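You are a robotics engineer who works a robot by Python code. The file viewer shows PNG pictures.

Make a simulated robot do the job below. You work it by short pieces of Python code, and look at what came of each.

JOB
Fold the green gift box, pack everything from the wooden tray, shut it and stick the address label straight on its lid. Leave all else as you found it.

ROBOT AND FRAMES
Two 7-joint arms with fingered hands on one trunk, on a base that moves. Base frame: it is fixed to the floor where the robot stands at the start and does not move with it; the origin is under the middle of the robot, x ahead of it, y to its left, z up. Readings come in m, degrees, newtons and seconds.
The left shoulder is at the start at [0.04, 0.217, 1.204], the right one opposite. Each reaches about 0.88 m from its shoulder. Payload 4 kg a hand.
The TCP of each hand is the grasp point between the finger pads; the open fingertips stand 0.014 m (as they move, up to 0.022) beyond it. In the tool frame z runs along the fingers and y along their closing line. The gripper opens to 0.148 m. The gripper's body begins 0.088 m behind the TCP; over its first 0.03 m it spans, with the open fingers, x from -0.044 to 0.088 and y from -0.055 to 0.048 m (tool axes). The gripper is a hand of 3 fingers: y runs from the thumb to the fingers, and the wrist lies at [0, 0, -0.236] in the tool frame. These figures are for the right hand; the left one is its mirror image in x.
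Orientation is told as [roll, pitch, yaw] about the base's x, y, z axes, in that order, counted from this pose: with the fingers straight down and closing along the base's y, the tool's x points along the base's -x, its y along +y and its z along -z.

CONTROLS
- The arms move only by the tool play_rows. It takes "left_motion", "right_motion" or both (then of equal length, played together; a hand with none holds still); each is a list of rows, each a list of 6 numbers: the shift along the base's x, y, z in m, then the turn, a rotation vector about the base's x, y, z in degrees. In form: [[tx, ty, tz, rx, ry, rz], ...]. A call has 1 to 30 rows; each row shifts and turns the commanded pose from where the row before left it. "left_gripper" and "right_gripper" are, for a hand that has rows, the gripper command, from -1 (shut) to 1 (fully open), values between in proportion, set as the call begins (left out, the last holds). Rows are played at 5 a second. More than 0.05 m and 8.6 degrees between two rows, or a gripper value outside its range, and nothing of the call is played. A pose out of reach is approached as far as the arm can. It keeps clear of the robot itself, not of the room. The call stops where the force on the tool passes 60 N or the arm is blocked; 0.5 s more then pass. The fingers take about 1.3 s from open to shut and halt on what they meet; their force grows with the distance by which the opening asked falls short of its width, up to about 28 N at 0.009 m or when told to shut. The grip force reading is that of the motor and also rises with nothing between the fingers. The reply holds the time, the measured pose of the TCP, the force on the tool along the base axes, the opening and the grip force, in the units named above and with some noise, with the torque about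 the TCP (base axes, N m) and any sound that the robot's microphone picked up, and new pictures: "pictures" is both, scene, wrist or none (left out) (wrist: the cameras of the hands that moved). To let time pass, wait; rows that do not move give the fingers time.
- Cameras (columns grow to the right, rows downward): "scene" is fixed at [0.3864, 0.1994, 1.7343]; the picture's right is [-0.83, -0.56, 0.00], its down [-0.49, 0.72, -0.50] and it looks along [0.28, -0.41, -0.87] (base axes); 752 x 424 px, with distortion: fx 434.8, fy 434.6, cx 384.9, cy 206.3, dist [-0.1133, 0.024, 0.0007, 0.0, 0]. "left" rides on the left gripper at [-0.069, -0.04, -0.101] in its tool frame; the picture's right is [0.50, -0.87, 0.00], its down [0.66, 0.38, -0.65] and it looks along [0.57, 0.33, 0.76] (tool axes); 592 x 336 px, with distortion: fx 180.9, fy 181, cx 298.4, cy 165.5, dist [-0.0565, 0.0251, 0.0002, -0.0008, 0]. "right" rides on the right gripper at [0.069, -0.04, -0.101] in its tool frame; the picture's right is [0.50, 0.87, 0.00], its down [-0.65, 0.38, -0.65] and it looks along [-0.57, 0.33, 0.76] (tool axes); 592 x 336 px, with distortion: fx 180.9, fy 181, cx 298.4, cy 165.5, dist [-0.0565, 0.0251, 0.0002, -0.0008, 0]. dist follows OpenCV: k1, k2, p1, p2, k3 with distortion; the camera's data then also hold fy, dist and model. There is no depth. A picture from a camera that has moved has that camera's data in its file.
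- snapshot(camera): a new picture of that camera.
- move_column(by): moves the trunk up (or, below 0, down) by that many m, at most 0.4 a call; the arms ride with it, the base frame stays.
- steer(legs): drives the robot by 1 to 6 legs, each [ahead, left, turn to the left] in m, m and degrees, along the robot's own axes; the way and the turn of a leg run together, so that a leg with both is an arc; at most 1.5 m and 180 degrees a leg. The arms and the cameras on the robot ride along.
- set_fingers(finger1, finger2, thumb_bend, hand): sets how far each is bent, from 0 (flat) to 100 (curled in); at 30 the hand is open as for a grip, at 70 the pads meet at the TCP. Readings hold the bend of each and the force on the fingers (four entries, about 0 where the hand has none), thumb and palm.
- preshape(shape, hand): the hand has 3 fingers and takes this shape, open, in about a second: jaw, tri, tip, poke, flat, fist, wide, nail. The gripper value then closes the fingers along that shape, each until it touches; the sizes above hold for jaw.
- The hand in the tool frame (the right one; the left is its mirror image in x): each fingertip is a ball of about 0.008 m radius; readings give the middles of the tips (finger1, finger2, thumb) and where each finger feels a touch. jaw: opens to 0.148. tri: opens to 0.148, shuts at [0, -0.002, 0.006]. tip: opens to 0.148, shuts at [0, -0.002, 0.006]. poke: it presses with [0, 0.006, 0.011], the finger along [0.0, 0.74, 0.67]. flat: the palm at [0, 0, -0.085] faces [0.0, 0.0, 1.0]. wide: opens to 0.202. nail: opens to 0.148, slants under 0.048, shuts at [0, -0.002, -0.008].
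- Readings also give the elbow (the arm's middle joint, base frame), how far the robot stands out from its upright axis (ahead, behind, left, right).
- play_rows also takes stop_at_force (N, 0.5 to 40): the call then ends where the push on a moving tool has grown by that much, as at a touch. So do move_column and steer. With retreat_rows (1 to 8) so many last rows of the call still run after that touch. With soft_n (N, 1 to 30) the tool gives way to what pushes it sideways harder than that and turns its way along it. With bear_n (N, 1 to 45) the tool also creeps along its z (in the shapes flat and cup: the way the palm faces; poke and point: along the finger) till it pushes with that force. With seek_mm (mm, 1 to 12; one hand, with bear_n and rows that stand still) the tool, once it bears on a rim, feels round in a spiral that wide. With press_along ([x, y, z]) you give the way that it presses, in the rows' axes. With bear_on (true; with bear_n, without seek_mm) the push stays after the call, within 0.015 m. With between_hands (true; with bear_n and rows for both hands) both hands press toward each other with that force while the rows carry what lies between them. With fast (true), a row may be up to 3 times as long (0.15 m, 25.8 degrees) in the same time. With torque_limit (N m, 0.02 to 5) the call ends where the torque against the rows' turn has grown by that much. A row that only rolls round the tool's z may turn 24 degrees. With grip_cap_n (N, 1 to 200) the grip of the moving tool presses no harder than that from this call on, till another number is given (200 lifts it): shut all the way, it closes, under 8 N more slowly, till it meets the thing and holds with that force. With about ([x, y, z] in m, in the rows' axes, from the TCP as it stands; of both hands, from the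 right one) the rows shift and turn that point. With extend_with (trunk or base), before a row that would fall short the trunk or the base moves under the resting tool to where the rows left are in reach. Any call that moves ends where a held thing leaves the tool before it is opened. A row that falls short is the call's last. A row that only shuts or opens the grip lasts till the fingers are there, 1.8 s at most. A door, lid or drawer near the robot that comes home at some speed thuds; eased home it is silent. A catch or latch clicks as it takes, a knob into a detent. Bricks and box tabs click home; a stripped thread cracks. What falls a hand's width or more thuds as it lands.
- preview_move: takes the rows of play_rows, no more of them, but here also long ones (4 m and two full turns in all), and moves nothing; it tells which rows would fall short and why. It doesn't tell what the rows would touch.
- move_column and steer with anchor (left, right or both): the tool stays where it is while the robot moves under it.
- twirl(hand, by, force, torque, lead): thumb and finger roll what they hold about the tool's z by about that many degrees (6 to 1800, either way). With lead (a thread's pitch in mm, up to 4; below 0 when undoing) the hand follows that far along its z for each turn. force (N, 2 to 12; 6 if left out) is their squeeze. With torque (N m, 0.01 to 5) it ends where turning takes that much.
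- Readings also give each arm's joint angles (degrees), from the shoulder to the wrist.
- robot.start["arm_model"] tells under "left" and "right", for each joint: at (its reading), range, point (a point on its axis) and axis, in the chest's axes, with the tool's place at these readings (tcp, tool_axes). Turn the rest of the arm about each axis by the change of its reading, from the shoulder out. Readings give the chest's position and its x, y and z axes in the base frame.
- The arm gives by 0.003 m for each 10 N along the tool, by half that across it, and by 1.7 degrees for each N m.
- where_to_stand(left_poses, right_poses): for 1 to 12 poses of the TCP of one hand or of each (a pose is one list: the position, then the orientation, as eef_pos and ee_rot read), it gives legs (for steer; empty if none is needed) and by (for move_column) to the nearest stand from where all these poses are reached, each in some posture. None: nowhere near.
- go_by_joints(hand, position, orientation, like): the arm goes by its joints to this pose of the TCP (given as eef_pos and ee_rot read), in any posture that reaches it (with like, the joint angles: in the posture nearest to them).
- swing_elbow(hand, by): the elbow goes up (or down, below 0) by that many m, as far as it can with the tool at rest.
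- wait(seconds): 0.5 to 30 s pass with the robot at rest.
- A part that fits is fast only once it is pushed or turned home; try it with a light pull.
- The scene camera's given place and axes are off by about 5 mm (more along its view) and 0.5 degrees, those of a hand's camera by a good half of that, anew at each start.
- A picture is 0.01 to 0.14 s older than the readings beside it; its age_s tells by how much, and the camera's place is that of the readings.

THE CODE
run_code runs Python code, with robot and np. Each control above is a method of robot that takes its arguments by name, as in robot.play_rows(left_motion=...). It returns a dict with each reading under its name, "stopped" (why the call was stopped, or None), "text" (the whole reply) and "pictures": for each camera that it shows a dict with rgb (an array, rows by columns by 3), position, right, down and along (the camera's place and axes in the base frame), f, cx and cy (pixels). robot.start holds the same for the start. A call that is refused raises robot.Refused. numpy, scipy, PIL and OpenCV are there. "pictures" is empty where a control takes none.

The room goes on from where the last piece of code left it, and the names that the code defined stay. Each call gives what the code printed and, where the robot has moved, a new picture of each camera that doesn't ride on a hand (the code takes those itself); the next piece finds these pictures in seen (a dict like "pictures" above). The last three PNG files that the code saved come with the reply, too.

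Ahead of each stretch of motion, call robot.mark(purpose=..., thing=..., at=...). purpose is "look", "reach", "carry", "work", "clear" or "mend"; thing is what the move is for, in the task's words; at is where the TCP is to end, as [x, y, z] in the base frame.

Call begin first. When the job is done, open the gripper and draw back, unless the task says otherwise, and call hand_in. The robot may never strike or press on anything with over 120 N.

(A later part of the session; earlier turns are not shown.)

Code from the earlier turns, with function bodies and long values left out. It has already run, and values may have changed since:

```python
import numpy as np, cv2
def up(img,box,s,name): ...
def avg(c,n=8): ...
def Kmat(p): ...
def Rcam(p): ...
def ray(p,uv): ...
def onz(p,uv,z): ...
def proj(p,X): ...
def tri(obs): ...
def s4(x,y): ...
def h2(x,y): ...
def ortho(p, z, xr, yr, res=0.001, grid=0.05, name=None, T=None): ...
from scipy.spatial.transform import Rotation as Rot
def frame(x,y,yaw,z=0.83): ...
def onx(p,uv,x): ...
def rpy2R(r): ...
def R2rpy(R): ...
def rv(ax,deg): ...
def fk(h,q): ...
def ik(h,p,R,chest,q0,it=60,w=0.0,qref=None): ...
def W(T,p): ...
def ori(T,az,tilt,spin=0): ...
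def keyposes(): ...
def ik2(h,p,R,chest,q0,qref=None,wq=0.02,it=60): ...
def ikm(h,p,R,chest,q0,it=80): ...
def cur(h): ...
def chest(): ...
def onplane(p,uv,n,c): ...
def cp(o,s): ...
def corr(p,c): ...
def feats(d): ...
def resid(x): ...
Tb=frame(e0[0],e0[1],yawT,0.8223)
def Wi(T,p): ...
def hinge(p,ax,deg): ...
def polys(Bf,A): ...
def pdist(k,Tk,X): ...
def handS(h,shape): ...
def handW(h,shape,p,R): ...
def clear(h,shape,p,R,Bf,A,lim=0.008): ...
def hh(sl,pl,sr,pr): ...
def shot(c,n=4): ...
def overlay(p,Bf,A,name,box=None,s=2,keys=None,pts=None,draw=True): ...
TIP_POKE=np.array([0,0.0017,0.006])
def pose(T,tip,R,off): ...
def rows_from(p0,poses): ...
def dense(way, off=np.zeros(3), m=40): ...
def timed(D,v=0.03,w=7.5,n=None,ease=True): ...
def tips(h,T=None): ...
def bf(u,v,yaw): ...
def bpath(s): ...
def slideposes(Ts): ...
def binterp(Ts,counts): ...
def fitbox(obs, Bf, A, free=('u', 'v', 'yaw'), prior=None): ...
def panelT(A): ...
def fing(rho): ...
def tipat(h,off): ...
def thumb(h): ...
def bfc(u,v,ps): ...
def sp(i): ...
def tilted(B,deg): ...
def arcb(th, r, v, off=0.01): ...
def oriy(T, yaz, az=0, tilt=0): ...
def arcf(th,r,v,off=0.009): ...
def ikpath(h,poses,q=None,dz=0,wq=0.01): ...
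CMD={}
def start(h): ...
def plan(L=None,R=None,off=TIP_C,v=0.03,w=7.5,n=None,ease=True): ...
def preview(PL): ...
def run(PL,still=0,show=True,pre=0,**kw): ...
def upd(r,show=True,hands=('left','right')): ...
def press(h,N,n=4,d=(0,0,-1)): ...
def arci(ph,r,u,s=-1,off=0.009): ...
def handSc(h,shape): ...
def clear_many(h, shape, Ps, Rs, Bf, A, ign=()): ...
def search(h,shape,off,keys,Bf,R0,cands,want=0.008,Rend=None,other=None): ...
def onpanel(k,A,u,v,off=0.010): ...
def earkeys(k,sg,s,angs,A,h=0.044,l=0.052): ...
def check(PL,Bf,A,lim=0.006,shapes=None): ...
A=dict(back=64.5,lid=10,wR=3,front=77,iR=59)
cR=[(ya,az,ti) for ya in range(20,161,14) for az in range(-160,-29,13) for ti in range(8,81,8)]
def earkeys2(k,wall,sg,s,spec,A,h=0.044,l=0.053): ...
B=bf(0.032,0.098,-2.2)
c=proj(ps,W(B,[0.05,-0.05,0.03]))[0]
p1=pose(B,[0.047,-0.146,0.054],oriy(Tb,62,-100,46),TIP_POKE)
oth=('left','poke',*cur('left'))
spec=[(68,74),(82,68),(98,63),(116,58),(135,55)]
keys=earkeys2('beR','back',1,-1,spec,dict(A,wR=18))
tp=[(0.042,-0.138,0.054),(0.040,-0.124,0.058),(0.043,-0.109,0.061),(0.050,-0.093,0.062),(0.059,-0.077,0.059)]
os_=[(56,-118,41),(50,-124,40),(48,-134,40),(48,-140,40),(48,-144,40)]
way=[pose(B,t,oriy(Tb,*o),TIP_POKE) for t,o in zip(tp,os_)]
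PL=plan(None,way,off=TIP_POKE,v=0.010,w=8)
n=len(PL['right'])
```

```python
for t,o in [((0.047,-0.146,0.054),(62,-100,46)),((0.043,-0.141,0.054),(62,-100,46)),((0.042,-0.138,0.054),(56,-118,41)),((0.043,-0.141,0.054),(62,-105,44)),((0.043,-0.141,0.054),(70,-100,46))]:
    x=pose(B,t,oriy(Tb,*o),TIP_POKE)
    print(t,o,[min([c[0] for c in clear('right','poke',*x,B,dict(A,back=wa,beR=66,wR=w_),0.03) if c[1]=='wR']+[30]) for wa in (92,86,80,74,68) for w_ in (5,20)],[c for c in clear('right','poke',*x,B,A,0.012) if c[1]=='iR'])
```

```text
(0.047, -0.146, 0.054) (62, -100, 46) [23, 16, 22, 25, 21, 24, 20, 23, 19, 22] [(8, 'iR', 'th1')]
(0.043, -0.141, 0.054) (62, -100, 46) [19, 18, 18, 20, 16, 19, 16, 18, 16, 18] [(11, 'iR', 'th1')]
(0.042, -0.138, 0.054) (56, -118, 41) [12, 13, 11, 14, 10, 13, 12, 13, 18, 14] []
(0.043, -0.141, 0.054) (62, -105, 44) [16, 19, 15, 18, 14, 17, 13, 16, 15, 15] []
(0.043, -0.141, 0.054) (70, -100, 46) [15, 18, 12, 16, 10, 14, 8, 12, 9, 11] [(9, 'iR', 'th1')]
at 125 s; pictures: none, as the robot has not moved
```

```python
x=pose(B,(0.043,-0.140,0.054),oriy(Tb,60,-107,43),TIP_POKE)
PL=plan(None,[x],off=TIP_POKE,v=0.010,w=8)
robot.mark(purpose='work',thing='back right ear of the green gift box',at=x[0].tolist())
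r=run(PL,still=2)
ps=shot('scene',3); pr=shot('right',3); pl=shot('left',3)
A3=dict(A,back=72,beR=66,wR=18)
overlay(ps,B,A3,'s.png',box=(int(c[0]-130),int(c[1]-110),int(c[0]+130),int(c[1]+110)),s=4)
overlay(pr,B,A3,'r.png',s=2)
overlay(pl,B,A3,'l.png',s=2)
```

```text
t 128.3 stopped: None
  left tbl [0.0305 0.1138 0.0106] F [-5.0, 1.7, 24.1] gap 0.0001 ff [0.0, 0.0, 0.1, 0.0, 22.9, 0.1] q [ 25  30 -48 108  80 -93  -2]
  right tbl [ 0.0668 -0.049   0.0586] F [-0.1, -0.5, 1.5] gap 0.0 ff [0.0, 0.1, 0.0, 0.0, 1.2, 0.1] q [  10    8   -3  108   88 -118   -2]
  > left_mean force: [-5.2, 2.19, 23.62]
  > left_touch: [-, -, [0.0001, -0.0019, 0.0113]]
  > right_mean force: [0.37, -0.89, 0.09]
  > right_touch: [-, -, [0.0046, 0.0021, 0.0148]]
   err right [-0.9 -0.5  1.3] [-0.1  0.1  0.3]
at 128 s; pictures: scene, s.png, r.png, l.png
```

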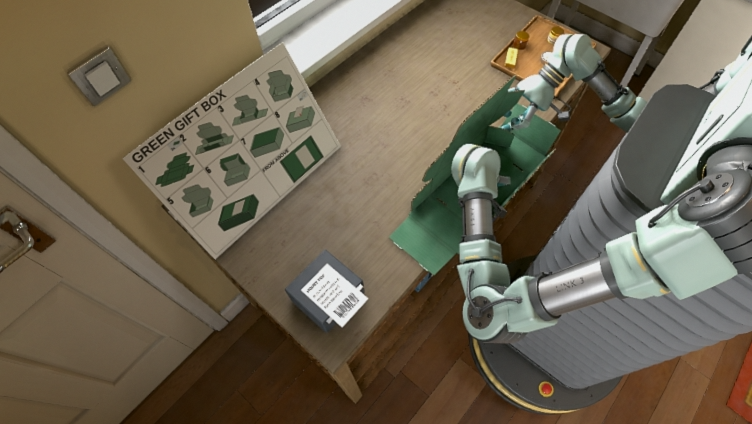

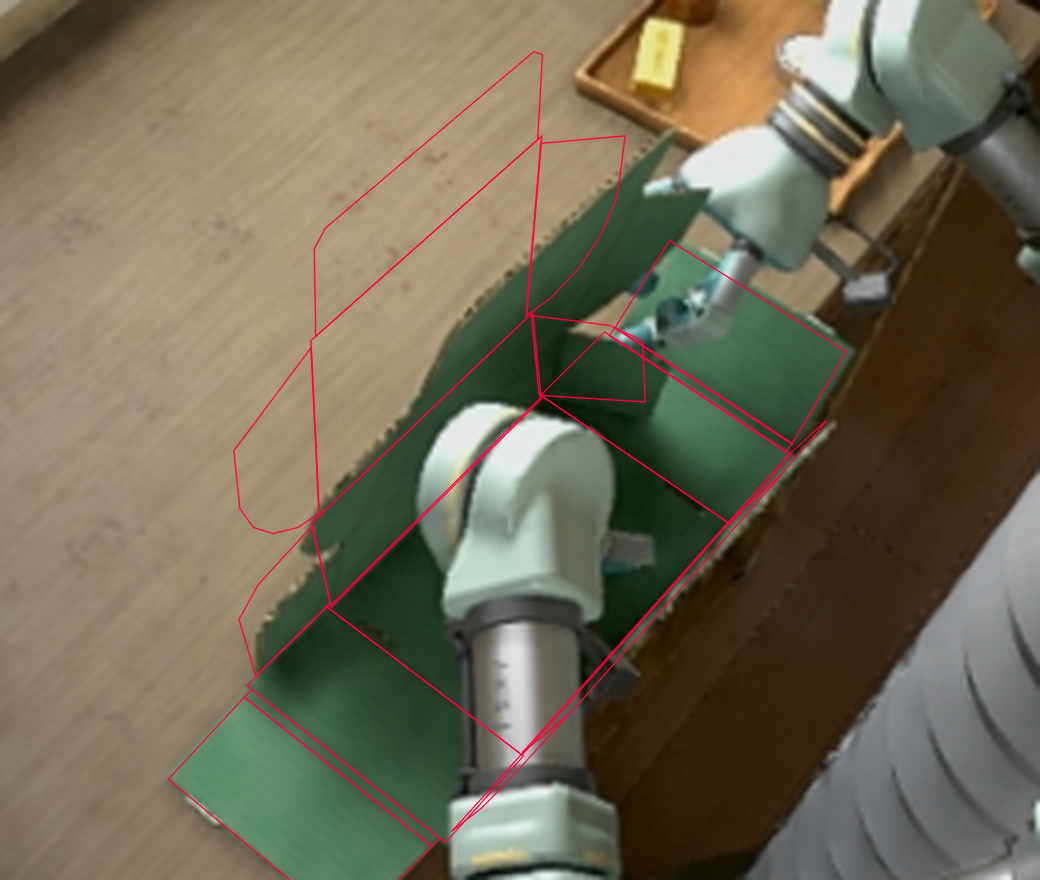

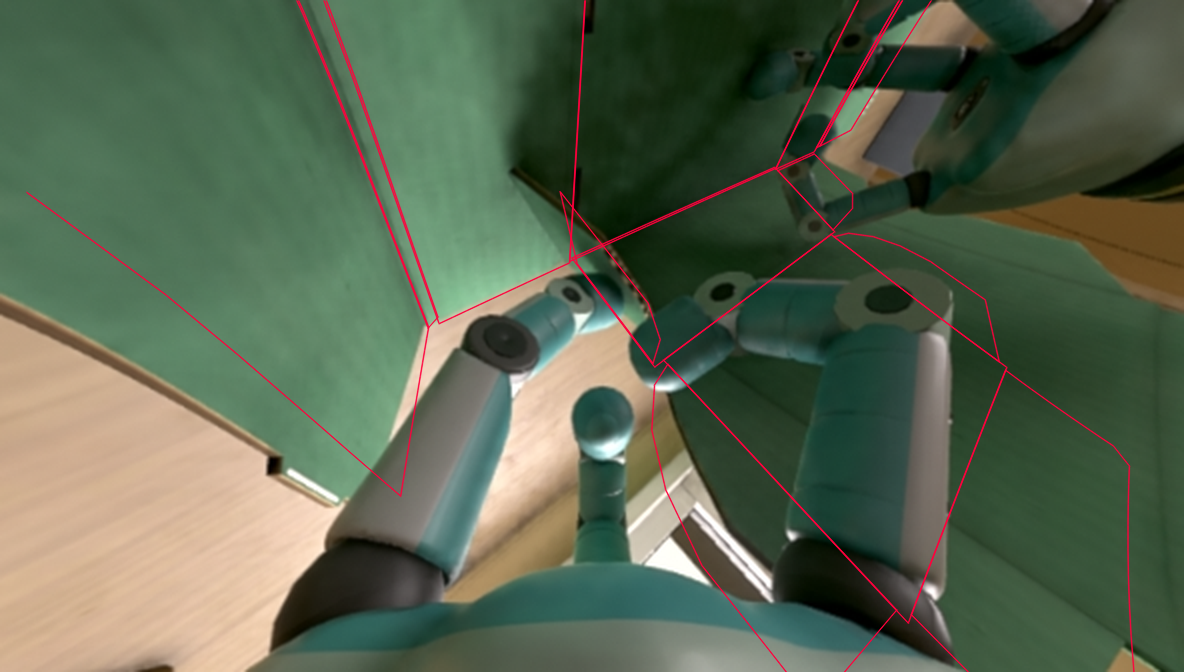

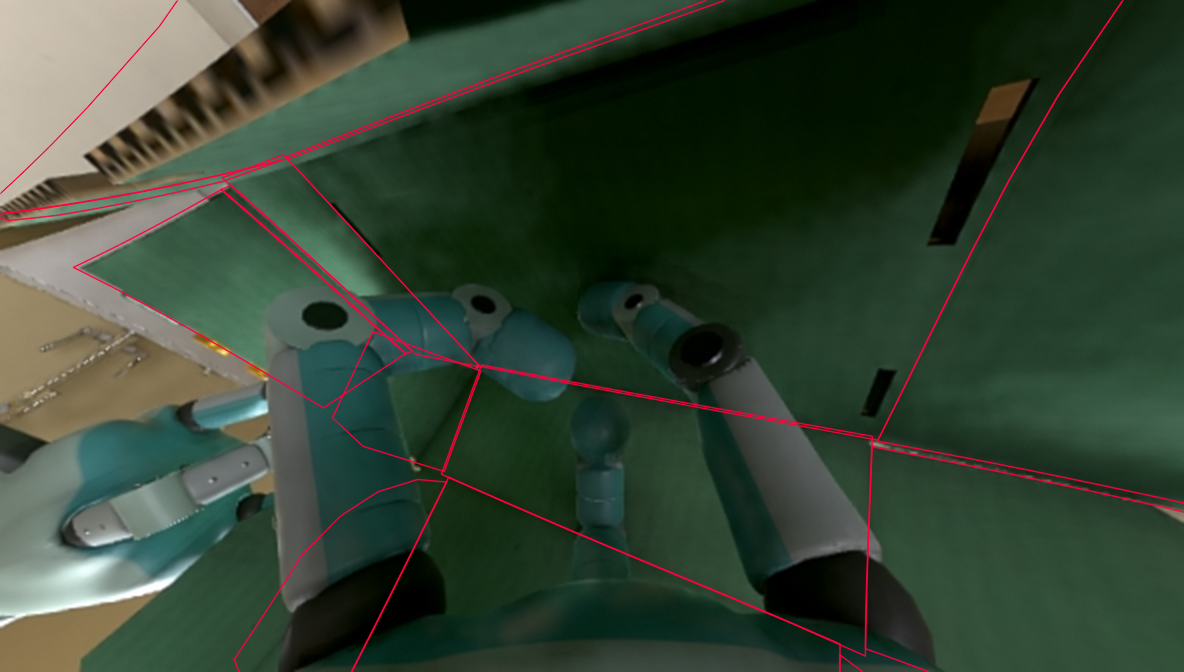

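```python
org=(int(c[0]-130),int(c[1]-110)); sc=cp(org,4)
obs=[(ps,sc(568,331),'back',(0.147,-0.1087)),(ps,sc(674,132),'tuck',(0.354,-0.092)),(ps,sc(709,189),'wR',(0.262,-0.165)),(ps,sc(646,414),'beR',(0.078,-0.1778)),(pr,h2(513,172),'beR',(0.078,-0.1778)),(pl,h2(415,464),'back',(0.147,-0.1087)),(ps,sc(300,545),'wL',(0.262,0.165))]
_,A3=fitbox(obs,B,dict(A,back=90,beR=58,wR=10),free=('back','lid','beR','wR'))
overlay(ps,B,A3,'s.png',box=(int(c[0]-130),int(c[1]-110),int(c[0]+130),int(c[1]+110)),s=4)
overlay(pr,B,A3,'r.png',s=2)
spec=[(70,88),(85,85),(100,82),(118,78),(135,74)]
keys=earkeys2('beR','back',1,-1,spec,dict(A3))
way=search('right','poke',TIP_POKE,keys,B,cur('right')[1],cR,want=0.012,other=oth)
for w_,k_ in zip(way,keys): print(clear('right','poke',*w_,B,k_[1],0.014), '|', clear('right','poke',*w_,B,dict(k_[1],back=k_[1]['back']+7,beR=k_[1]['beR']),0.006))
```

```text
{'back': (90.2, 0.7), 'lid': (10.3, 1.0), 'beR': (59.3, 0.7), 'wR': (17.3, 1.7)} res [ -2.2   0.6   0.6  -1.4   0.    0.8  -0.3   0.3   0.5   0.2   0.   -0.9
   2.2 -13.9]
[ 0.029 -0.135  0.045] (48, -95, 40) 12
[ 0.026 -0.122  0.047] (34, -108, 48) 12
[ 0.027 -0.108  0.05 ] (20, -121, 56) 12
[ 0.033 -0.092  0.053] (20, -121, 56) 14
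[ 0.044 -0.077  0.053] (20, -121, 56) 14
[(0, 'beR', 'thtip'), (4, 'beR', 'th3')] | [(2, 'beR', 'thtip')]
[(0, 'beR', 'thtip'), (4, 'beR', 'th3')] | [(1, 'beR', 'thtip'), (5, 'beR', 'th3')]
[(0, 'beR', 'thtip'), (4, 'beR', 'th3')] | [(-1, 'beR', 'thtip'), (3, 'beR', 'th3')]
[(0, 'beR', 'thtip'), (6, 'beR', 'th3')] | [(-3, 'beR', 'thtip'), (3, 'beR', 'th3')]
[(0, 'beR', 'thtip'), (6, 'beR', 'th3')] | [(-4, 'beR', 'thtip'), (2, 'beR', 'th3')]
at 128 s; pictures: s.png, r.png
```

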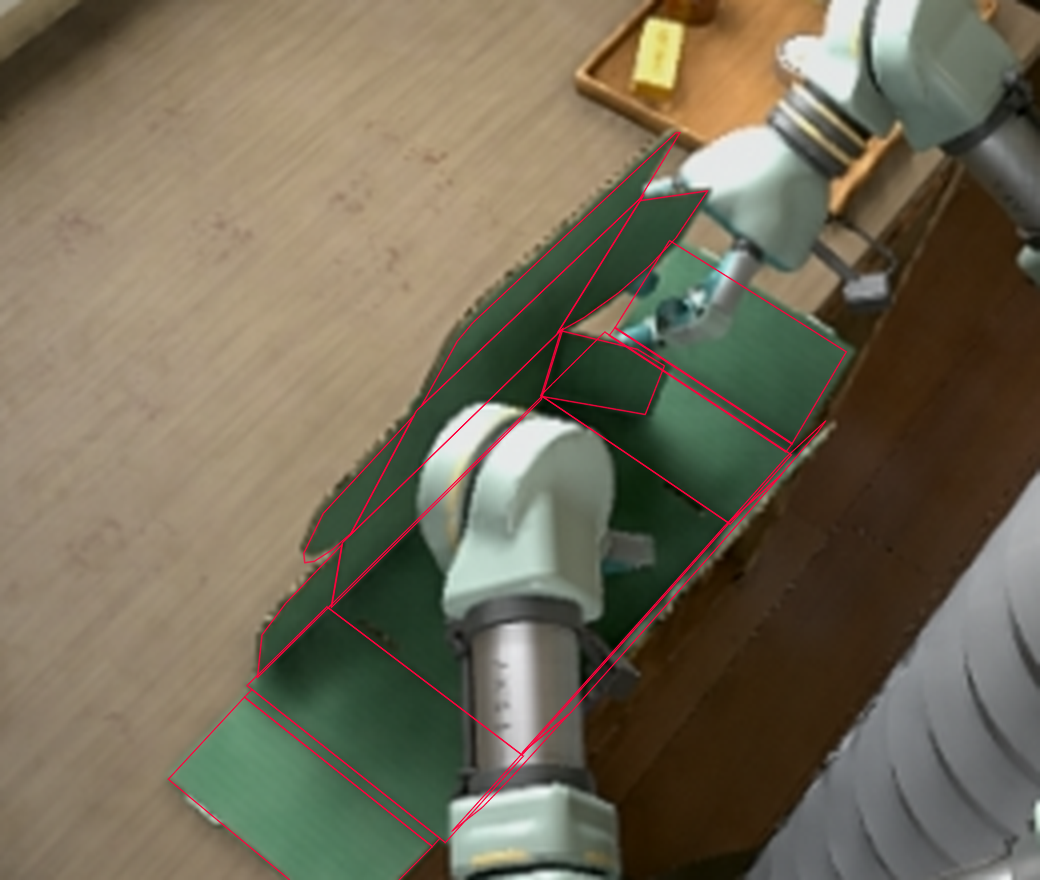

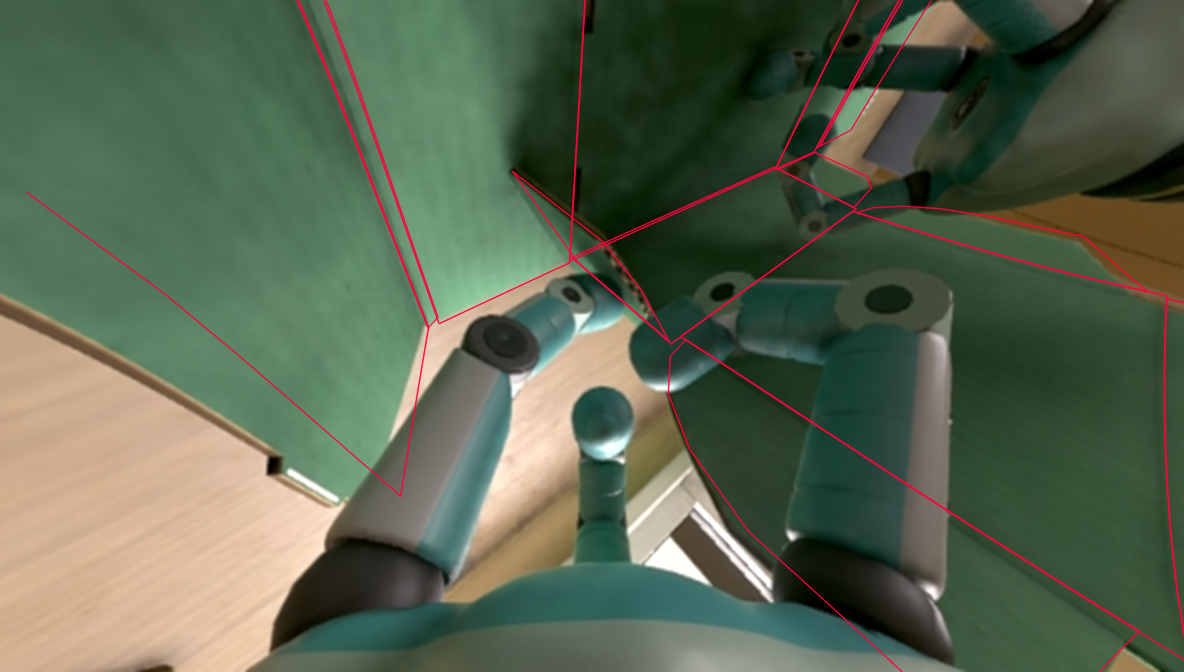

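```python
def search2(h,shape,off,keys,Bf,R0,cands,want=0.008,Rend=None,other=None,feas=None):
    Rs=np.array([oriy(Tb,*c) for c in cands]); Q=Rot.from_matrix(Rs).as_quat(); D=np.degrees(2*np.arccos(np.clip(np.abs(Q@Q.T),0,1)))
    ang=lambda R:np.degrees(2*np.arccos(np.clip(np.abs(Q@Rot.from_matrix(R).as_quat()),0,1)))
    cost=ang(R0)*1.0; back=[]; C=[]
    for j,(tip,cfgs) in enumerate(keys):
        Ps=W(Bf,tip)-Rs@off; c=np.min([clear_many(h,shape,Ps,Rs,Bf,Ak,ign) for Ak,ign in cfgs],0)
        if other is not None:
            S,_=handSc(h,shape); X=np.einsum('nij,sj->nsi',Rs,S[:,:3])+Ps[:,None]; Y,ry,_=handW(*other)
            c=np.minimum(c,(np.linalg.norm(X[:,:,None]-Y[None,None],axis=3)-S[None,:,3,None]-ry).min((1,2))-0.008)
        C.append(c); pen=np.maximum(0,want-c)*1000*15
        if j==0: cost=cost+pen
        else:
            M=cost[:,None]+D+D**2/40; back.append(M.argmin(0)); cost=M.min(0)+pen
    if Rend is not None: cost=cost+ang(Rend)
    i=cost.argmin(); idx=[i]
    for b in back[::-1]: i=b[i]; idx.append(i)
    idx=idx[::-1]
    for j,i in enumerate(idx): print(np.round(keys[j][0],3),cands[i],round(C[j][i]*1000))
    return [pose(Bf,keys[j][0],Rs[i],off) for j,i in enumerate(idx)]
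def earkeys3(k,wall,sg,s,spec,A,h=0.046,l=0.05):
    ig=[(k,'thtip',1),(k,'th3',0.008),(k,'th2',0.004)]; out=[]
    for a,wa,lo,hi in spec:
        Ak=dict(A,**{k:a,wall:wa}); out.append((onpanel(k,Ak,sg*(0.074+h),s*(0.109+l)),[(Ak,ig),(dict(Ak,**{wall:lo}),[(k,'',1)]),(dict(Ak,**{wall:hi}),[(k,'',1)])]))
    return out
A3['wR']=17; A3['lid']=10
spec=[(66,89,78,91),(78,87,76,91),(90,83,74,90),(103,80,70,87),(119,76,66,84),(135,72,62,81)]
keys=earkeys3('beR','back',1,-1,spec,A3)
cR2=[(a,b,t) for a in range(-8,120,12) for b in range(-170,-60,11) for t in (24,32,40,48,56,64)]
way=search2('right','poke',TIP_POKE,keys,B,cur('right')[1],cR2,want=0.008,other=oth)
PL=plan(None,way,off=TIP_POKE,v=0.010,w=8)
print(len(PL['right'])); print(ikpath('right',way)); preview(PL)
for i,x in enumerate(PL['right']):
    f=lambda wa:[c for c in clear('right','poke',*x,B,dict(A3,back=wa),0.007) if c[1]!='beR']
    print(i,Wi(B,x[0]+x[1]@TIP_POKE).round(3),f(75),f(82),f(89), hh('poke',cur('left'),'poke',x))
```

```text
[ 0.033 -0.137  0.046] (28, -126, 48) 9
[ 0.029 -0.128  0.047] (16, -126, 56) 10
[ 0.03  -0.118  0.051] (16, -126, 56) 11
[ 0.032 -0.106  0.053] (16, -126, 56) 12
[ 0.038 -0.092  0.055] (16, -126, 56) 13
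[ 0.048 -0.079  0.056] (16, -126, 56) 9
13
[([-1, 5, -3, 116, 69, -95, 12], 0.0, 0, [-0.05, -0.19, 0.21]), ([-5, 6, -3, 114, 71, -83, 14], 0.0, 0, [-0.06, -0.19, 0.18]), ([-4, 5, -4, 115, 70, -84, 15], 0.0, 0, [-0.06, -0.18, 0.18]), ([-4, 4, -5, 115, 68, -84, 16], 0.0, 0, [-0.06, -0.17, 0.19]), ([-3, 3, -6, 114, 66, -84, 17], 0.0, 0, [-0.05, -0.16, 0.19]), ([-1, 1, -7, 112, 64, -83, 17], 0.0, 0, [-0.04, -0.15, 0.19])]
every row is in reach
0 [ 0.041 -0.14   0.053] [] [] [] (129, 'f12', 'f12')
1 [ 0.038 -0.14   0.05 ] [] [] [] (126, 'f12', 'f12')
2 [ 0.036 -0.139  0.047] [] [] [] (123, 'f12', 'f12')
3 [ 0.034 -0.138  0.046] [] [] [] (121, 'f12', 'f12')
4 [ 0.032 -0.136  0.046] [] [] [] (122, 'f12', 'f12')
5 [ 0.03  -0.131  0.047] [] [] [] (123, 'f12', 'f12')
6 [ 0.029 -0.124  0.049] [] [] [] (119, 'f12', 'f12')
7 [ 0.03  -0.115  0.051] [] [] [] (113, 'f12', 'f12')
8 [ 0.032 -0.106  0.053] [] [] [] (106, 'f22', 'thtip')
9 [ 0.035 -0.098  0.055] [] [] [] (97, 'f22', 'thtip')
10 [ 0.04  -0.09   0.055] [] [] [] (90, 'f22', 'thtip')
11 [ 0.045 -0.082  0.056] [] [] [(6, 'wR', 'f22'), (7, 'wR', 'f23')] (83, 'f22', 'thtip')
12 [ 0.048 -0.079  0.056] [] [] [(4, 'wR', 'f22'), (4, 'wR', 'f23')] (80, 'f22', 'thtip')
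at 128 s; pictures: scene
```

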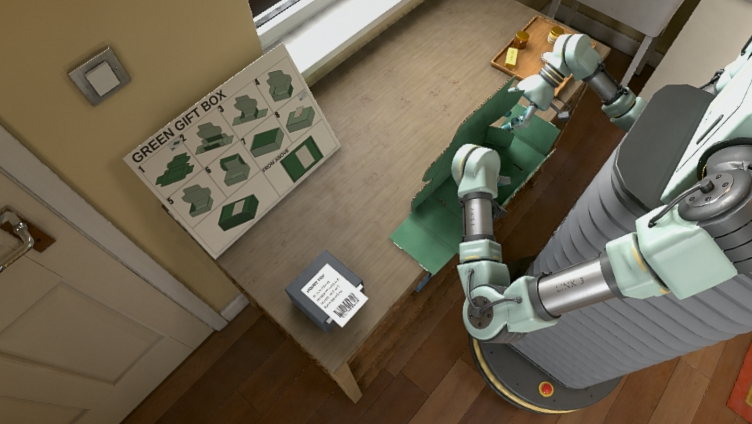

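```python
robot.mark(purpose='work',thing='back right ear of the green gift box',at=way[-1][0].tolist())
r=run(PL,still=2,stop_at_force=10)
ps=shot('scene',3); pr=shot('right',3); pl=shot('left',3)
A4=dict(A3,back=74,beR=135)
overlay(ps,B,A4,'s.png',box=(int(c[0]-130),int(c[1]-110),int(c[0]+130),int(c[1]+110)),s=4)
overlay(pr,B,A4,'r.png',s=2)
overlay(pl,B,A4,'l.png',s=2)
```

```text
t 132.4 stopped: None
  left tbl [0.0305 0.1141 0.0106] F [-4.8, 1.6, 23.0] gap 0.0001 ff [0.1, 0.1, 0.1, 0.1, 23.2, 0.1] q [ 25  30 -48 108  80 -93  -2]
  right tbl [0.0745 0.0135 0.0584] F [-0.2, -1.0, -0.4] gap 0.0 ff [0.0, 0.0, 0.0, 0.0, 0.7, 0.0] q [ -1  -5  -2 113  65 -90  14]
  > left_mean force: [-5.54, 1.19, 22.72]
  > left_touch: [-, -, [-0.0006, -0.001, 0.013]]
  > right_mean force: [-0.25, -0.47, -0.12]
  > right_touch: [-, -, [0.0054, 0.0016, 0.0155]]
   err right [1.5 0.7 0.4] [-0.2 -0.  -0.1]
at 132 s; pictures: scene, s.png, r.png, l.png
```

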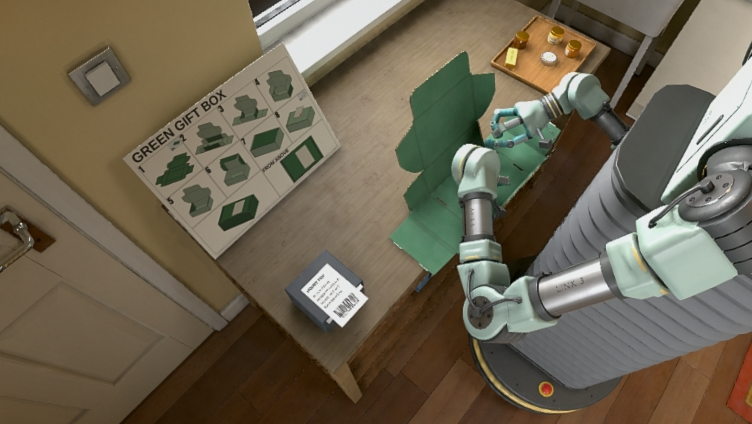

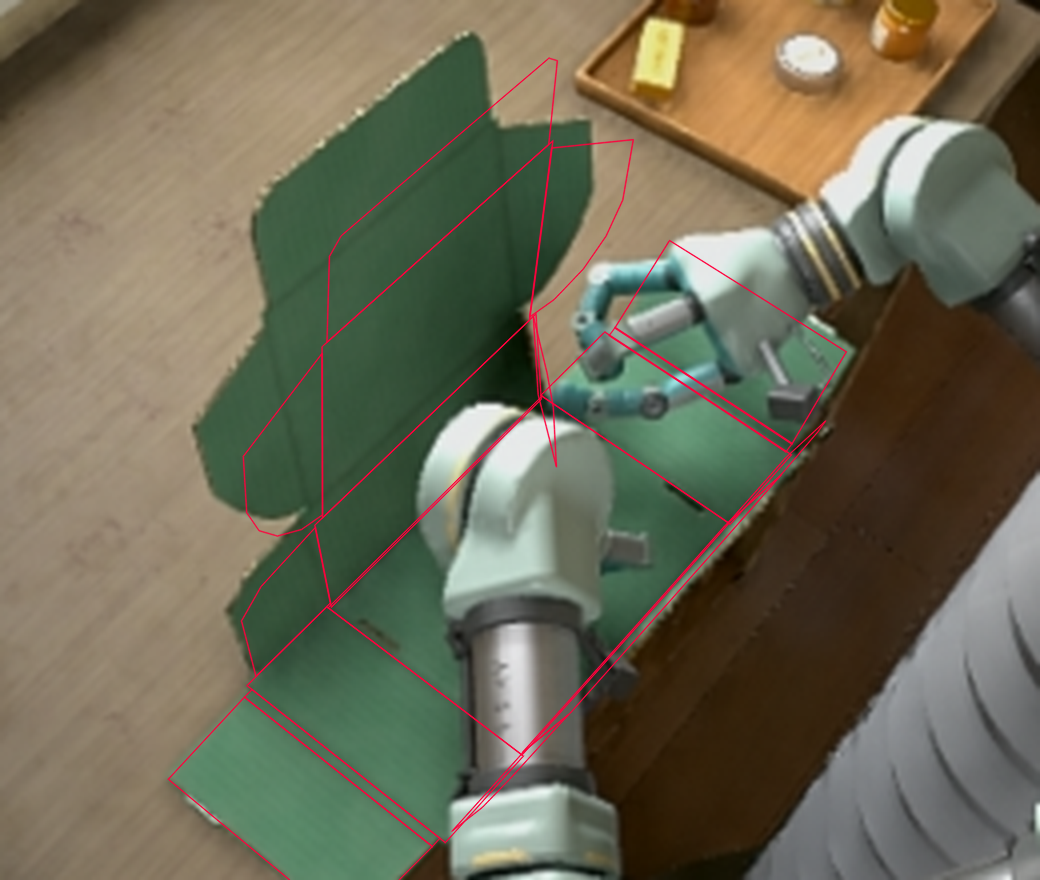

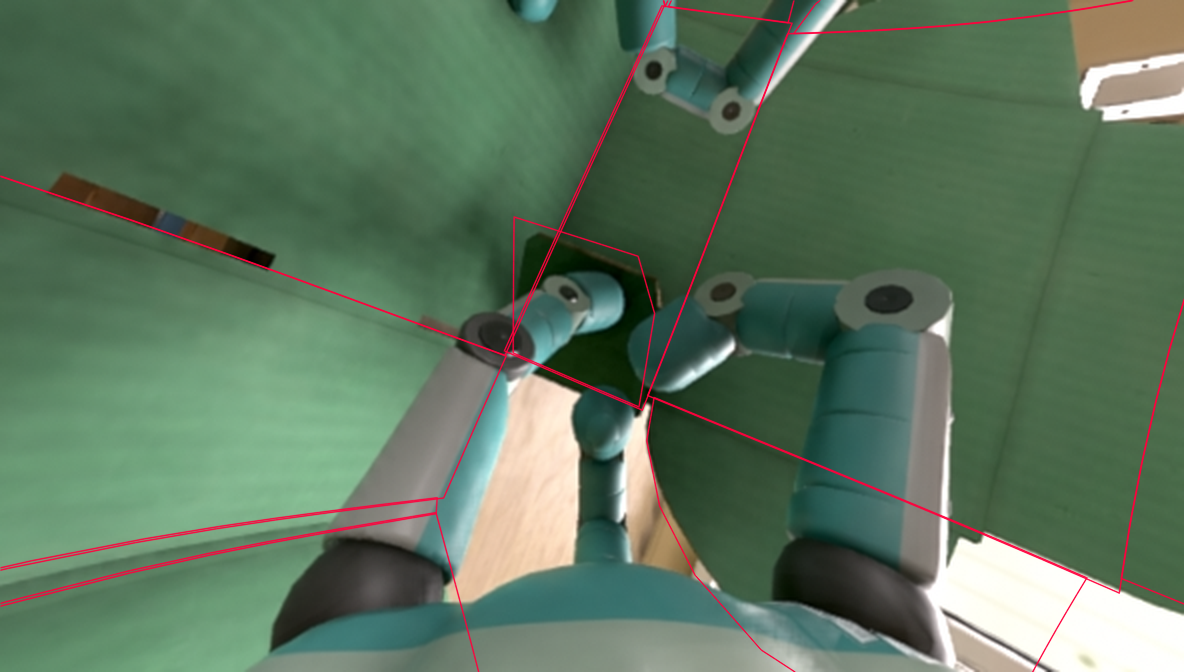

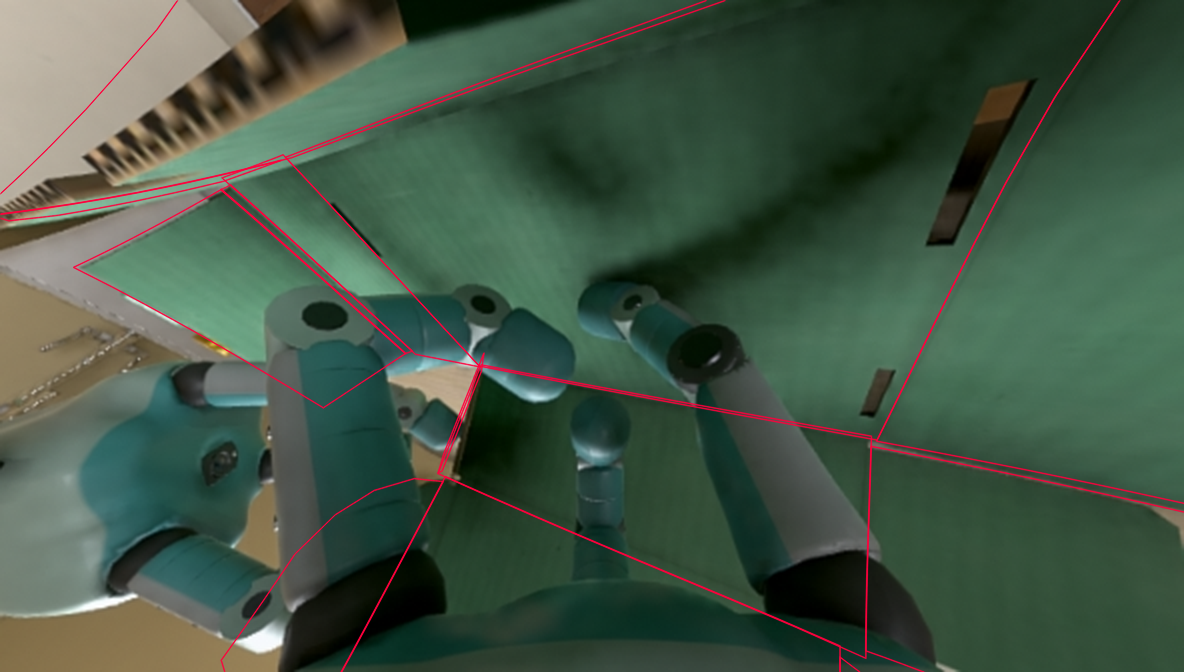

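```python
obs=[(ps,sc(521,305),'back',(0.147,-0.1087)),(ps,sc(588,121),'wR',(0.262,-0.165)),(ps,sc(497,124),'lid',(0.291,-0.1018)),(pr,h2(540,235),'beR',(0.078,-0.1778)),(pr,h2(657,279),'beR',(0.129,-0.1778)),(pl,h2(457,477),'back',(0.147,-0.1087)),(ps,sc(194,431),'wL',(0.262,0.165)),(ps,sc(227,610),'beL',(0.129,0.1778))]
_,A4=fitbox(obs,B,dict(A3,back=66,beR=135,wL=0),free=('back','lid','beR','wR','wL'))
overlay(ps,B,A4,'s.png',box=(int(c[0]-130),int(c[1]-110),int(c[0]+130),int(c[1]+110)),s=4)
overlay(pr,B,A4,'r.png',s=2)
print(clear('right','poke',*cur('right'),B,A4,0.02))
```

```text
{'back': (61.6, 0.5), 'lid': (13.6, 1.1), 'beR': (132.4, 1.0), 'wR': (18.9, 2.6), 'wL': (-1.5, 2.1)} res [-1.   2.   0.   0.2 -0.4 -0.7  1.4  3.  -1.8 -1.2  2.  -0.1  0.   0.1
  0.2  1.1]
[(2, 'beR', 'thtip'), (7, 'beR', 'th3')]
at 132 s; pictures: s.png, r.png
```

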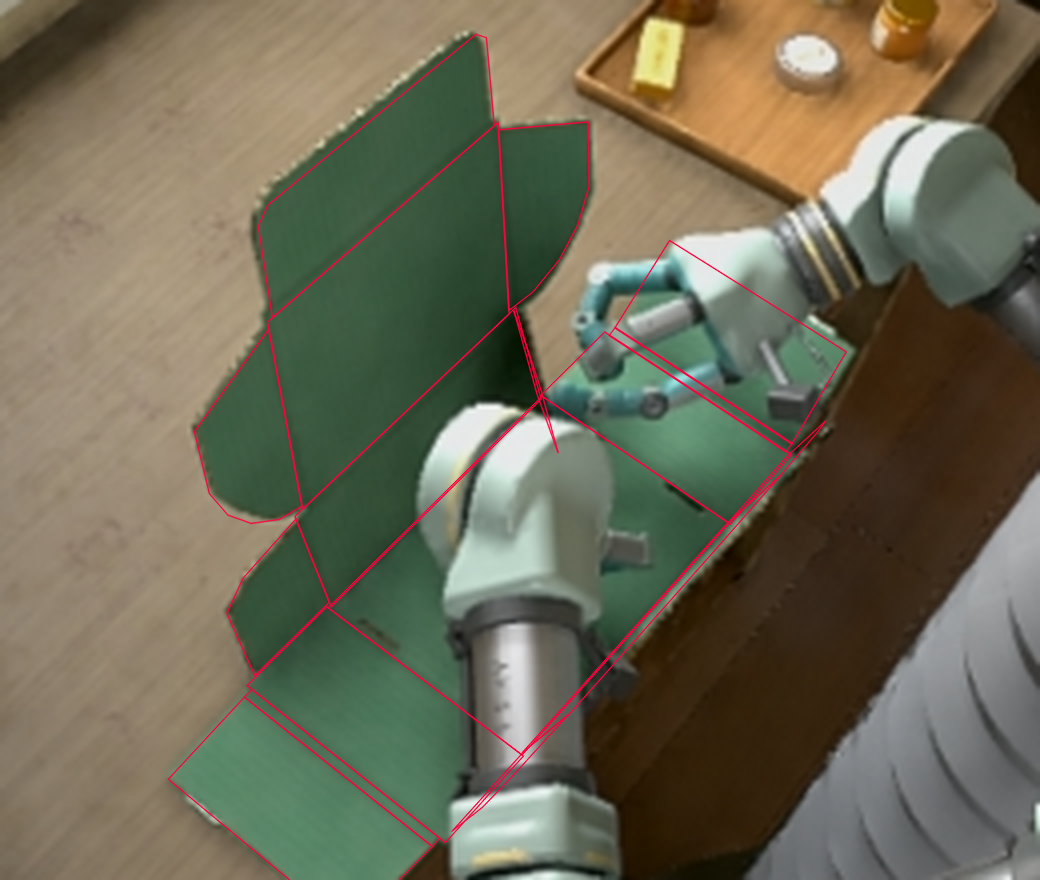

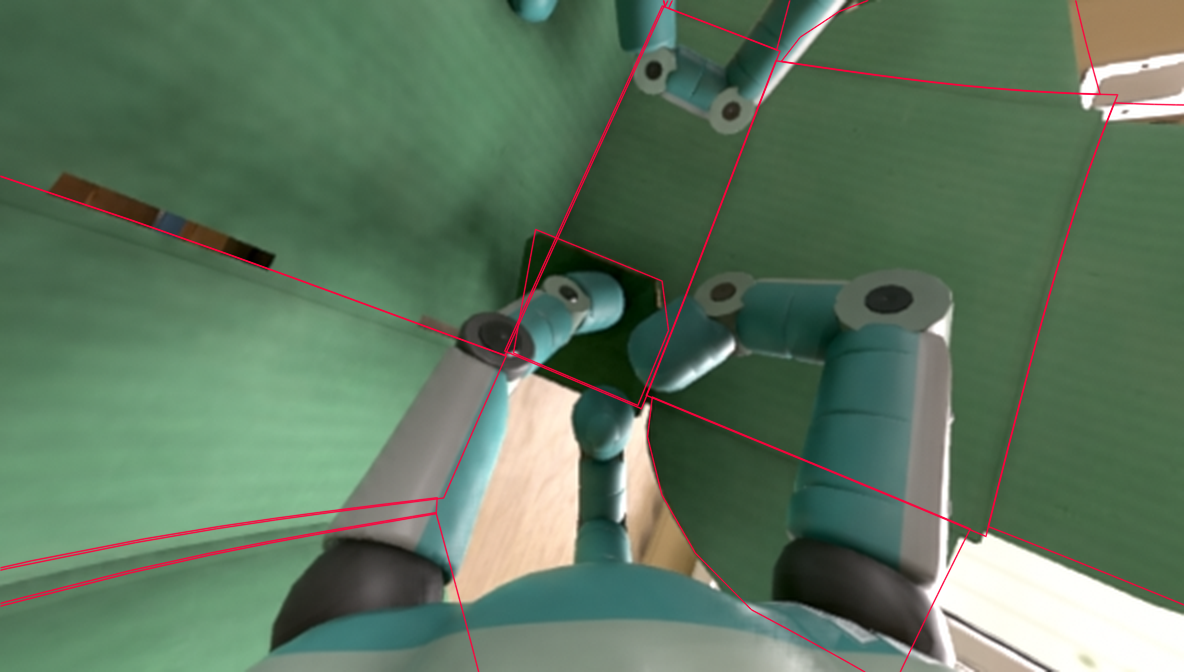

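```python
A=dict(back=65,lid=12,wR=17,front=77,iR=59,beR=78)
for fw in (77,85,92,100,110): print(fw,clear('left','poke',*cur('left'),B,dict(A,front=fw),0.015))
def earkeys4(k,wall,sg,s,spec,A):
    ig=[(k,'thtip',1),(k,'th3',0.008),(k,'th2',0.004)]; out=[]
    for a,wa,lo,hi,h,l in spec:
        Ak=dict(A,**{k:a,wall:wa}); out.append((onpanel(k,Ak,sg*(0.074+h),s*(0.109+l)),[(Ak,ig),(dict(Ak,**{wall:lo}),[(k,'',1)]),(dict(Ak,**{wall:hi}),[(k,'',1)])]))
    return out
cR3=[(a,b,t) for a in range(-20,170,12) for b in range(-190,-20,12) for t in (8,16,24,32,40,48,56)]
for h0 in (0.02,0.028):
    spec=[(-8,77,77,77,h0,0.058),(10,84,77,92,h0,0.058),(30,88,77,93,h0+.002,0.057),(50,88,77,93,h0+.006,0.056),(70,84,75,92,0.036,0.054),(92,78,72,86,0.04,0.052),(114,74,66,80,0.042,0.052),(137,71,62,78,0.042,0.052)]
    keys=earkeys4('feR','front',-1,-1,spec,A)
    way=search2('right','poke',TIP_POKE,keys,B,cur('right')[1],cR3,want=0.008,other=oth)
    print(ikpath('right',way))
```

```text
77 [(-2, 'base', 'thtip'), (0, 'base', 'th3'), (0, 'table', 'thtip'), (1, 'front', 'cam'), (9, 'base', 'th2'), (15, 'feL', 'cam')]
85 [(-2, 'base', 'thtip'), (0, 'base', 'th3'), (0, 'table', 'thtip'), (3, 'front', 'cam'), (9, 'base', 'th2'), (14, 'front', 'f12')]
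92 [(-2, 'base', 'thtip'), (0, 'base', 'th3'), (0, 'table', 'thtip'), (6, 'front', 'f12'), (8, 'front', 'f11'), (9, 'base', 'th2'), (9, 'front', 'cam')]
100 [(-4, 'front', 'f12'), (-2, 'base', 'thtip'), (-1, 'front', 'f11'), (0, 'base', 'th3'), (0, 'table', 'thtip'), (9, 'base', 'th2')]
110 [(-9, 'front', 'f12'), (-4, 'front', 'f11'), (-2, 'base', 'thtip'), (0, 'base', 'th3'), (0, 'table', 'thtip'), (9, 'base', 'th2'), (14, 'front', 'f13')]
[-0.095 -0.165  0.015] (28, -154, 56) 11
[-0.075 -0.168  0.019] (40, -154, 48) 8
[-0.054 -0.163  0.022] (40, -142, 48) 8
[-0.038 -0.152  0.026] (40, -130, 48) 6
[-0.03  -0.136  0.04 ] (52, -94, 40) 8
[-0.031 -0.116  0.049] (52, -94, 40) 11
[-0.036 -0.096  0.054] (52, -94, 40) 11
[-0.048 -0.077  0.052] (52, -94, 40) 10
[([-36, -4, -3, 128, 40, -50, -28], 0.0, 0, [-0.25, -0.15, 0.15]), ([-30, -5, -3, 131, 36, -70, -25], 0.0, 0, [-0.21, -0.15, 0.18]), ([-22, -1, 0, 128, 52, -81, -19], 0.0, 0, [-0.17, -0.17, 0.18]), ([-15, 1, 2, 124, 65, -93, -11], 0.0, 0, [-0.13, -0.19, 0.19]), ([6, 15, -12, 113, 94, -118, 16], 0.0, 0, [-0.02, -0.19, 0.22]), ([7, 13, -13, 114, 93, -119, 20], 0.0, 0, [-0.02, -0.17, 0.23]), ([7, 11, -15, 115, 91, -120, 22], 0.0, 0, [-0.02, -0.15, 0.24]), ([6, 9, -18, 117, 88, -120, 23], 0.0, 0, [-0.03, -0.13, 0.24])]
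[-0.097 -0.165  0.022] (40, -142, 56) 10
[-0.076 -0.168  0.027] (40, -142, 48) 10
[-0.054 -0.163  0.03 ] (40, -142, 48) 12
[-0.038 -0.152  0.034] (40, -130, 48) 8
[-0.03  -0.136  0.04 ] (52, -94, 40) 8
[-0.031 -0.116  0.049] (52, -94, 40) 11
[-0.036 -0.096  0.054] (52, -94, 40) 11
[-0.048 -0.077  0.052] (52, -94, 40) 10
[([-33, 4, -1, 128, 55, -59, -32], 0.0, 0, [-0.23, -0.19, 0.16]), ([-26, 4, -3, 132, 50, -77, -15], 0.0, 0, [-0.19, -0.18, 0.19]), ([-22, 4, -4, 130, 50, -79, -13], 0.0, 0, [-0.17, -0.17, 0.19]), ([-14, 5, -2, 126, 65, -90, -6], 0.0, 0, [-0.13, -0.19, 0.19]), ([8, 21, -18, 113, 93, -109, 16], 0.0, 0, [-0.02, -0.19, 0.22]), ([9, 18, -19, 114, 92, -111, 19], 0.0, 0, [-0.02, -0.17, 0.23]), ([9, 16, -21, 115, 90, -112, 22], 0.0, 0, [-0.02, -0.15, 0.24]), ([8, 14, -23, 117, 87, -112, 24], 0.0, 0, [-0.03, -0.13, 0.24])]
at 132 s; pictures: none, as the robot has not moved
```

```python
spec=[(-10,77,77,77,0.03,0.058),(8,86,77,96,0.03,0.058),(28,91,77,95,0.031,0.057),(48,90,77,94,0.034,0.056),(70,85,75,92,0.038,0.054),(92,78,72,86,0.04,0.052),(114,74,66,80,0.042,0.052),(138,71,62,78,0.042,0.052)]
keys=earkeys4('feR','front',-1,-1,spec,A)
cR4=[(a,b,t) for a in range(4,130,12) for b in range(-142,-70,8) for t in (16,24,32,40,48,54)]
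wayF=search2('right','poke',TIP_POKE,keys,B,cur('right')[1],cR4,want=0.007,other=oth)
print(ikpath('right',wayF))
R0=cur('right')[1]
w1=pose(B,(0.052,-0.075,0.056),R0,TIP_POKE)
tr=[pose(B,(0.02,-0.10,0.075),R0,TIP_POKE),pose(B,(-0.04,-0.135,0.095),oriy(Tb,28,-130,50),TIP_POKE),pose(B,(-0.10,-0.165,0.088),wayF[0][1],TIP_POKE),pose(B,(-0.112,-0.168,0.05),wayF[0][1],TIP_POKE),wayF[0]]
PL=plan(None,tr,off=TIP_POKE,v=0.025)
check(PL,B,dict(A,beR=90),0.008); preview(PL)
PL2=plan(None,[tr[2]]+wayF,off=TIP_POKE,v=0.04); preview(PL2)
```

```text
[-0.099 -0.165  0.024] (40, -142, 48) 7
[-0.077 -0.168  0.029] (40, -142, 48) 11
[-0.054 -0.164  0.03 ] (40, -134, 48) 9
[-0.038 -0.153  0.033] (40, -126, 48) 7
[-0.03  -0.136  0.041] (40, -118, 48) 7
[-0.031 -0.116  0.049] (40, -118, 48) 8
[-0.036 -0.096  0.054] (40, -118, 48) 9
[-0.048 -0.076  0.052] (52, -110, 48) 8
[([-30, 0, -1, 133, 51, -77, -21], 0.0, 0, [-0.22, -0.17, 0.18]), ([-26, 0, 0, 132, 52, -80, -18], 0.0, 0, [-0.19, -0.18, 0.19]), ([-19, 2, 2, 128, 62, -89, -13], 0.0, 0, [-0.15, -0.19, 0.19]), ([-13, 3, 2, 124, 70, -97, -6], 0.0, 0, [-0.12, -0.2, 0.19]), ([-8, 2, 2, 121, 77, -106, 2], 0.0, 0, [-0.09, -0.2, 0.2]), ([-7, 0, 0, 123, 75, -107, 4], 0.0, 0, [-0.09, -0.18, 0.21]), ([-8, -2, -3, 124, 72, -107, 5], 0.0, 0, [-0.09, -0.16, 0.21]), ([-6, -3, -4, 122, 77, -113, -1], 0.0, 0, [-0.08, -0.15, 0.21])]
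right 0 [(2, 'beR', 'th2'), (3, 'beR', 'f2tip'), (4, 'beR', 'th3'), (6, 'beR', 'f23')]
right 1 [(5, 'beR', 'th3'), (5, 'beR', 'thtip')]
hands (86, 'f22', 'thtip')
right hand would fall short: row 8 (row 8: joint 4 at its end (1 is at the shoulder); short by 0.01 m and 3.0 degrees; no clear posture reaches the last pose from here; it does with the base 0.0 m ahead and 0.1 to the left; it does with the tool turned by [-8.0, 13.0, 0.0] degrees about the base axes; with extend_with the robot looks for a place from which the rows are in reach)
right hand would fall short: row 6 (row 6: joint 4 at its end (1 is at the shoulder); short by 0.008 m and 6.0 degrees; another posture of the arm reaches the last pose; with extend_with the robot looks for a place from which the rows are in reach)
at 132 s; pictures: scene
```

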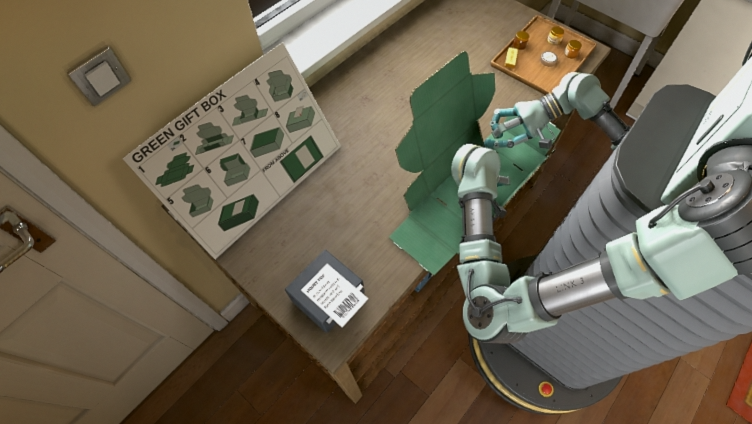

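```python
spec=[(-10,77,77,77,0.035,0.058),(8,87,77,97,0.035,0.058),(28,92,77,96,0.035,0.057),(48,90,77,94,0.036,0.056),(70,85,75,92,0.038,0.054),(92,78,72,86,0.04,0.052),(114,74,66,80,0.042,0.052),(138,71,62,78,0.042,0.052)]
keys=earkeys4('feR','front',-1,-1,spec,A)
cR4=[(a,b,t) for a in range(4,130,8) for b in range(-134,-70,8) for t in (16,24,32,40,46,52) if 0.236*np.sin(np.radians(t))*-np.cos(np.radians(b))<0.105]
wayF=search2('right','poke',TIP_POKE,keys,B,cur('right')[1],cR4,want=0.007,other=oth)
print(ikpath('right',wayF))
tr=[pose(B,(0.015,-0.10,0.062),R0,TIP_POKE),pose(B,(-0.04,-0.14,0.085),oriy(Tb,28,-120,50),TIP_POKE),pose(B,(-0.092,-0.168,0.086),wayF[0][1],TIP_POKE),pose(B,(-0.109,-0.168,0.055),wayF[0][1],TIP_POKE),wayF[0]]
PL=plan(None,tr,off=TIP_POKE,v=0.025)
check(PL,B,dict(A,beR=100),0.008); preview(PL)
PL2=plan(None,[tr[2]]+wayF,off=TIP_POKE,v=0.04); preview(PL2)
```

```text
[-0.1   -0.165  0.029] (44, -118, 40) 8
[-0.077 -0.168  0.034] (44, -118, 40) 10
[-0.054 -0.164  0.033] (44, -118, 40) 8
[-0.038 -0.153  0.035] (44, -118, 40) 8
[-0.03  -0.136  0.041] (44, -102, 40) 9
[-0.031 -0.116  0.049] (44, -102, 40) 10
[-0.036 -0.096  0.054] (44, -102, 40) 11
[-0.048 -0.076  0.052] (44, -102, 40) 8
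[([-17, 8, -1, 131, 74, -108, 4], 0.0, 0, [-0.15, -0.2, 0.21]), ([-13, 8, 0, 129, 76, -110, 6], 0.0, 0, [-0.12, -0.2, 0.22]), ([-9, 7, -1, 126, 76, -111, 6], 0.0, 0, [-0.1, -0.2, 0.22]), ([-6, 6, -2, 124, 75, -112, 7], 0.0, 0, [-0.09, -0.19, 0.22]), ([2, 6, -3, 117, 89, -126, 20], 0.0, 0, [-0.04, -0.19, 0.23]), ([2, 4, -5, 118, 88, -127, 23], 0.0, 0, [-0.04, -0.17, 0.23]), ([2, 2, -7, 119, 86, -128, 25], 0.0, 0, [-0.04, -0.15, 0.24]), ([1, 0, -9, 120, 82, -126, 25], 0.0, 0, [-0.05, -0.13, 0.24])]
right 0 [(-5, 'beR', 'th3'), (2, 'beR', 'th2'), (4, 'beR', 'thtip')]
right 1 [(0, 'beR', 'thtip'), (5, 'beR', 'th3')]
right 10 [(6, 'feR', 'f23')]
hands (86, 'f22', 'thtip')
every row is in reach
every row is in reach
at 132 s; pictures: scene
```

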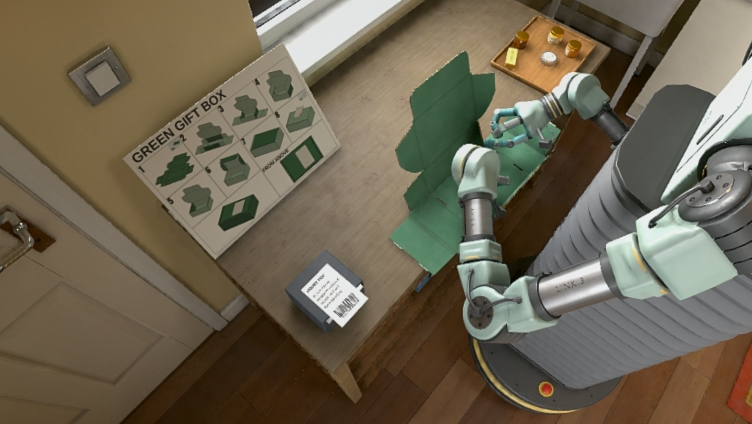

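```python
w1=pose(B,(0.0545,-0.075,0.055),R0,TIP_POKE)
robot.mark(purpose='work',thing='back right ear of the green gift box',at=w1[0].tolist())
r=run(plan(None,[w1],off=TIP_POKE,v=0.004),still=14)
Rf=oriy(Tb,44,-118,40)
tr=[pose(B,(0.028,-0.092,0.058),R0,TIP_POKE),pose(B,(0.005,-0.112,0.064),R0,TIP_POKE),pose(B,(-0.04,-0.14,0.085),oriy(Tb,28,-120,48),TIP_POKE),pose(B,(-0.092,-0.168,0.088),Rf,TIP_POKE),pose(B,(-0.111,-0.168,0.058),Rf,TIP_POKE),pose(B,(-0.103,-0.166,0.031),Rf,TIP_POKE)]
PL=plan(None,tr,off=TIP_POKE,v=0.018)
bad=[(i,cc) for i,x in enumerate(PL['right']) for cc in clear('right','poke',*x,B,A,0.004) if cc[1]!='beR']
print(bad)
if not bad:
    robot.mark(purpose='reach',thing='front right ear of the green gift box',at=tr[-1][0].tolist())
    r=run(PL,still=0)
    ps=shot('scene',3); pr=shot('right',3); pl=shot('left',3)
    overlay(ps,B,A,'s.png',box=(int(c[0]-130),int(c[1]-110),int(c[0]+130),int(c[1]+110)),s=4)
    overlay(pr,B,A,'r.png',s=2)
    overlay(pl,B,A,'l.png',s=2)
```

```text
t 135.9 stopped: None
  left tbl [0.0306 0.1139 0.0104] F [-4.8, 1.7, 23.3] gap 0.0001 ff [0.1, 0.0, 0.0, 0.0, 22.7, 0.0] q [ 25  30 -48 108  80 -93  -2]
  right tbl [0.0799 0.0171 0.0567] F [-0.2, -0.5, -0.1] gap 0.0 ff [0.1, 0.0, 0.0, 0.0, 0.5, 0.1] q [ -1  -5  -2 112  64 -89  13]
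  > left_mean force: [-4.76, 1.35, 22.79]
  > left_touch: [-, -, [-0.0001, -0.0027, 0.0118]]
  > right_mean force: [-0.43, -0.51, 0.32]
  > right_touch: [-, -, [-0.005, 0.002, 0.0149]]
   err right [ 0.6  0.1 -0.6] [-0. -0.  0.]
[]
t 139.5 stopped: None
  left tbl [0.0306 0.1138 0.0107] F [-5.4, 2.4, 22.6] gap 0.0001 ff [0.0, 0.1, 0.0, 0.0, 22.7, 0.0] q [ 25  30 -48 108  80 -93  -2]
  right tbl [-0.0817 -0.068   0.0333] F [0.0, 0.1, -0.5] gap 0.0 ff [0.1, 0.1, 0.1, 0.1, 0.0, 0.0] q [ -18   13   -5  133   72 -102    6]
  > left_touch: [-, -, [0.0001, -0.0017, 0.012]]
   err right [-1.6  0.2 -1.3] [0.3 0.1 0.1]
at 139 s; pictures: scene, s.png, r.png, l.png
```

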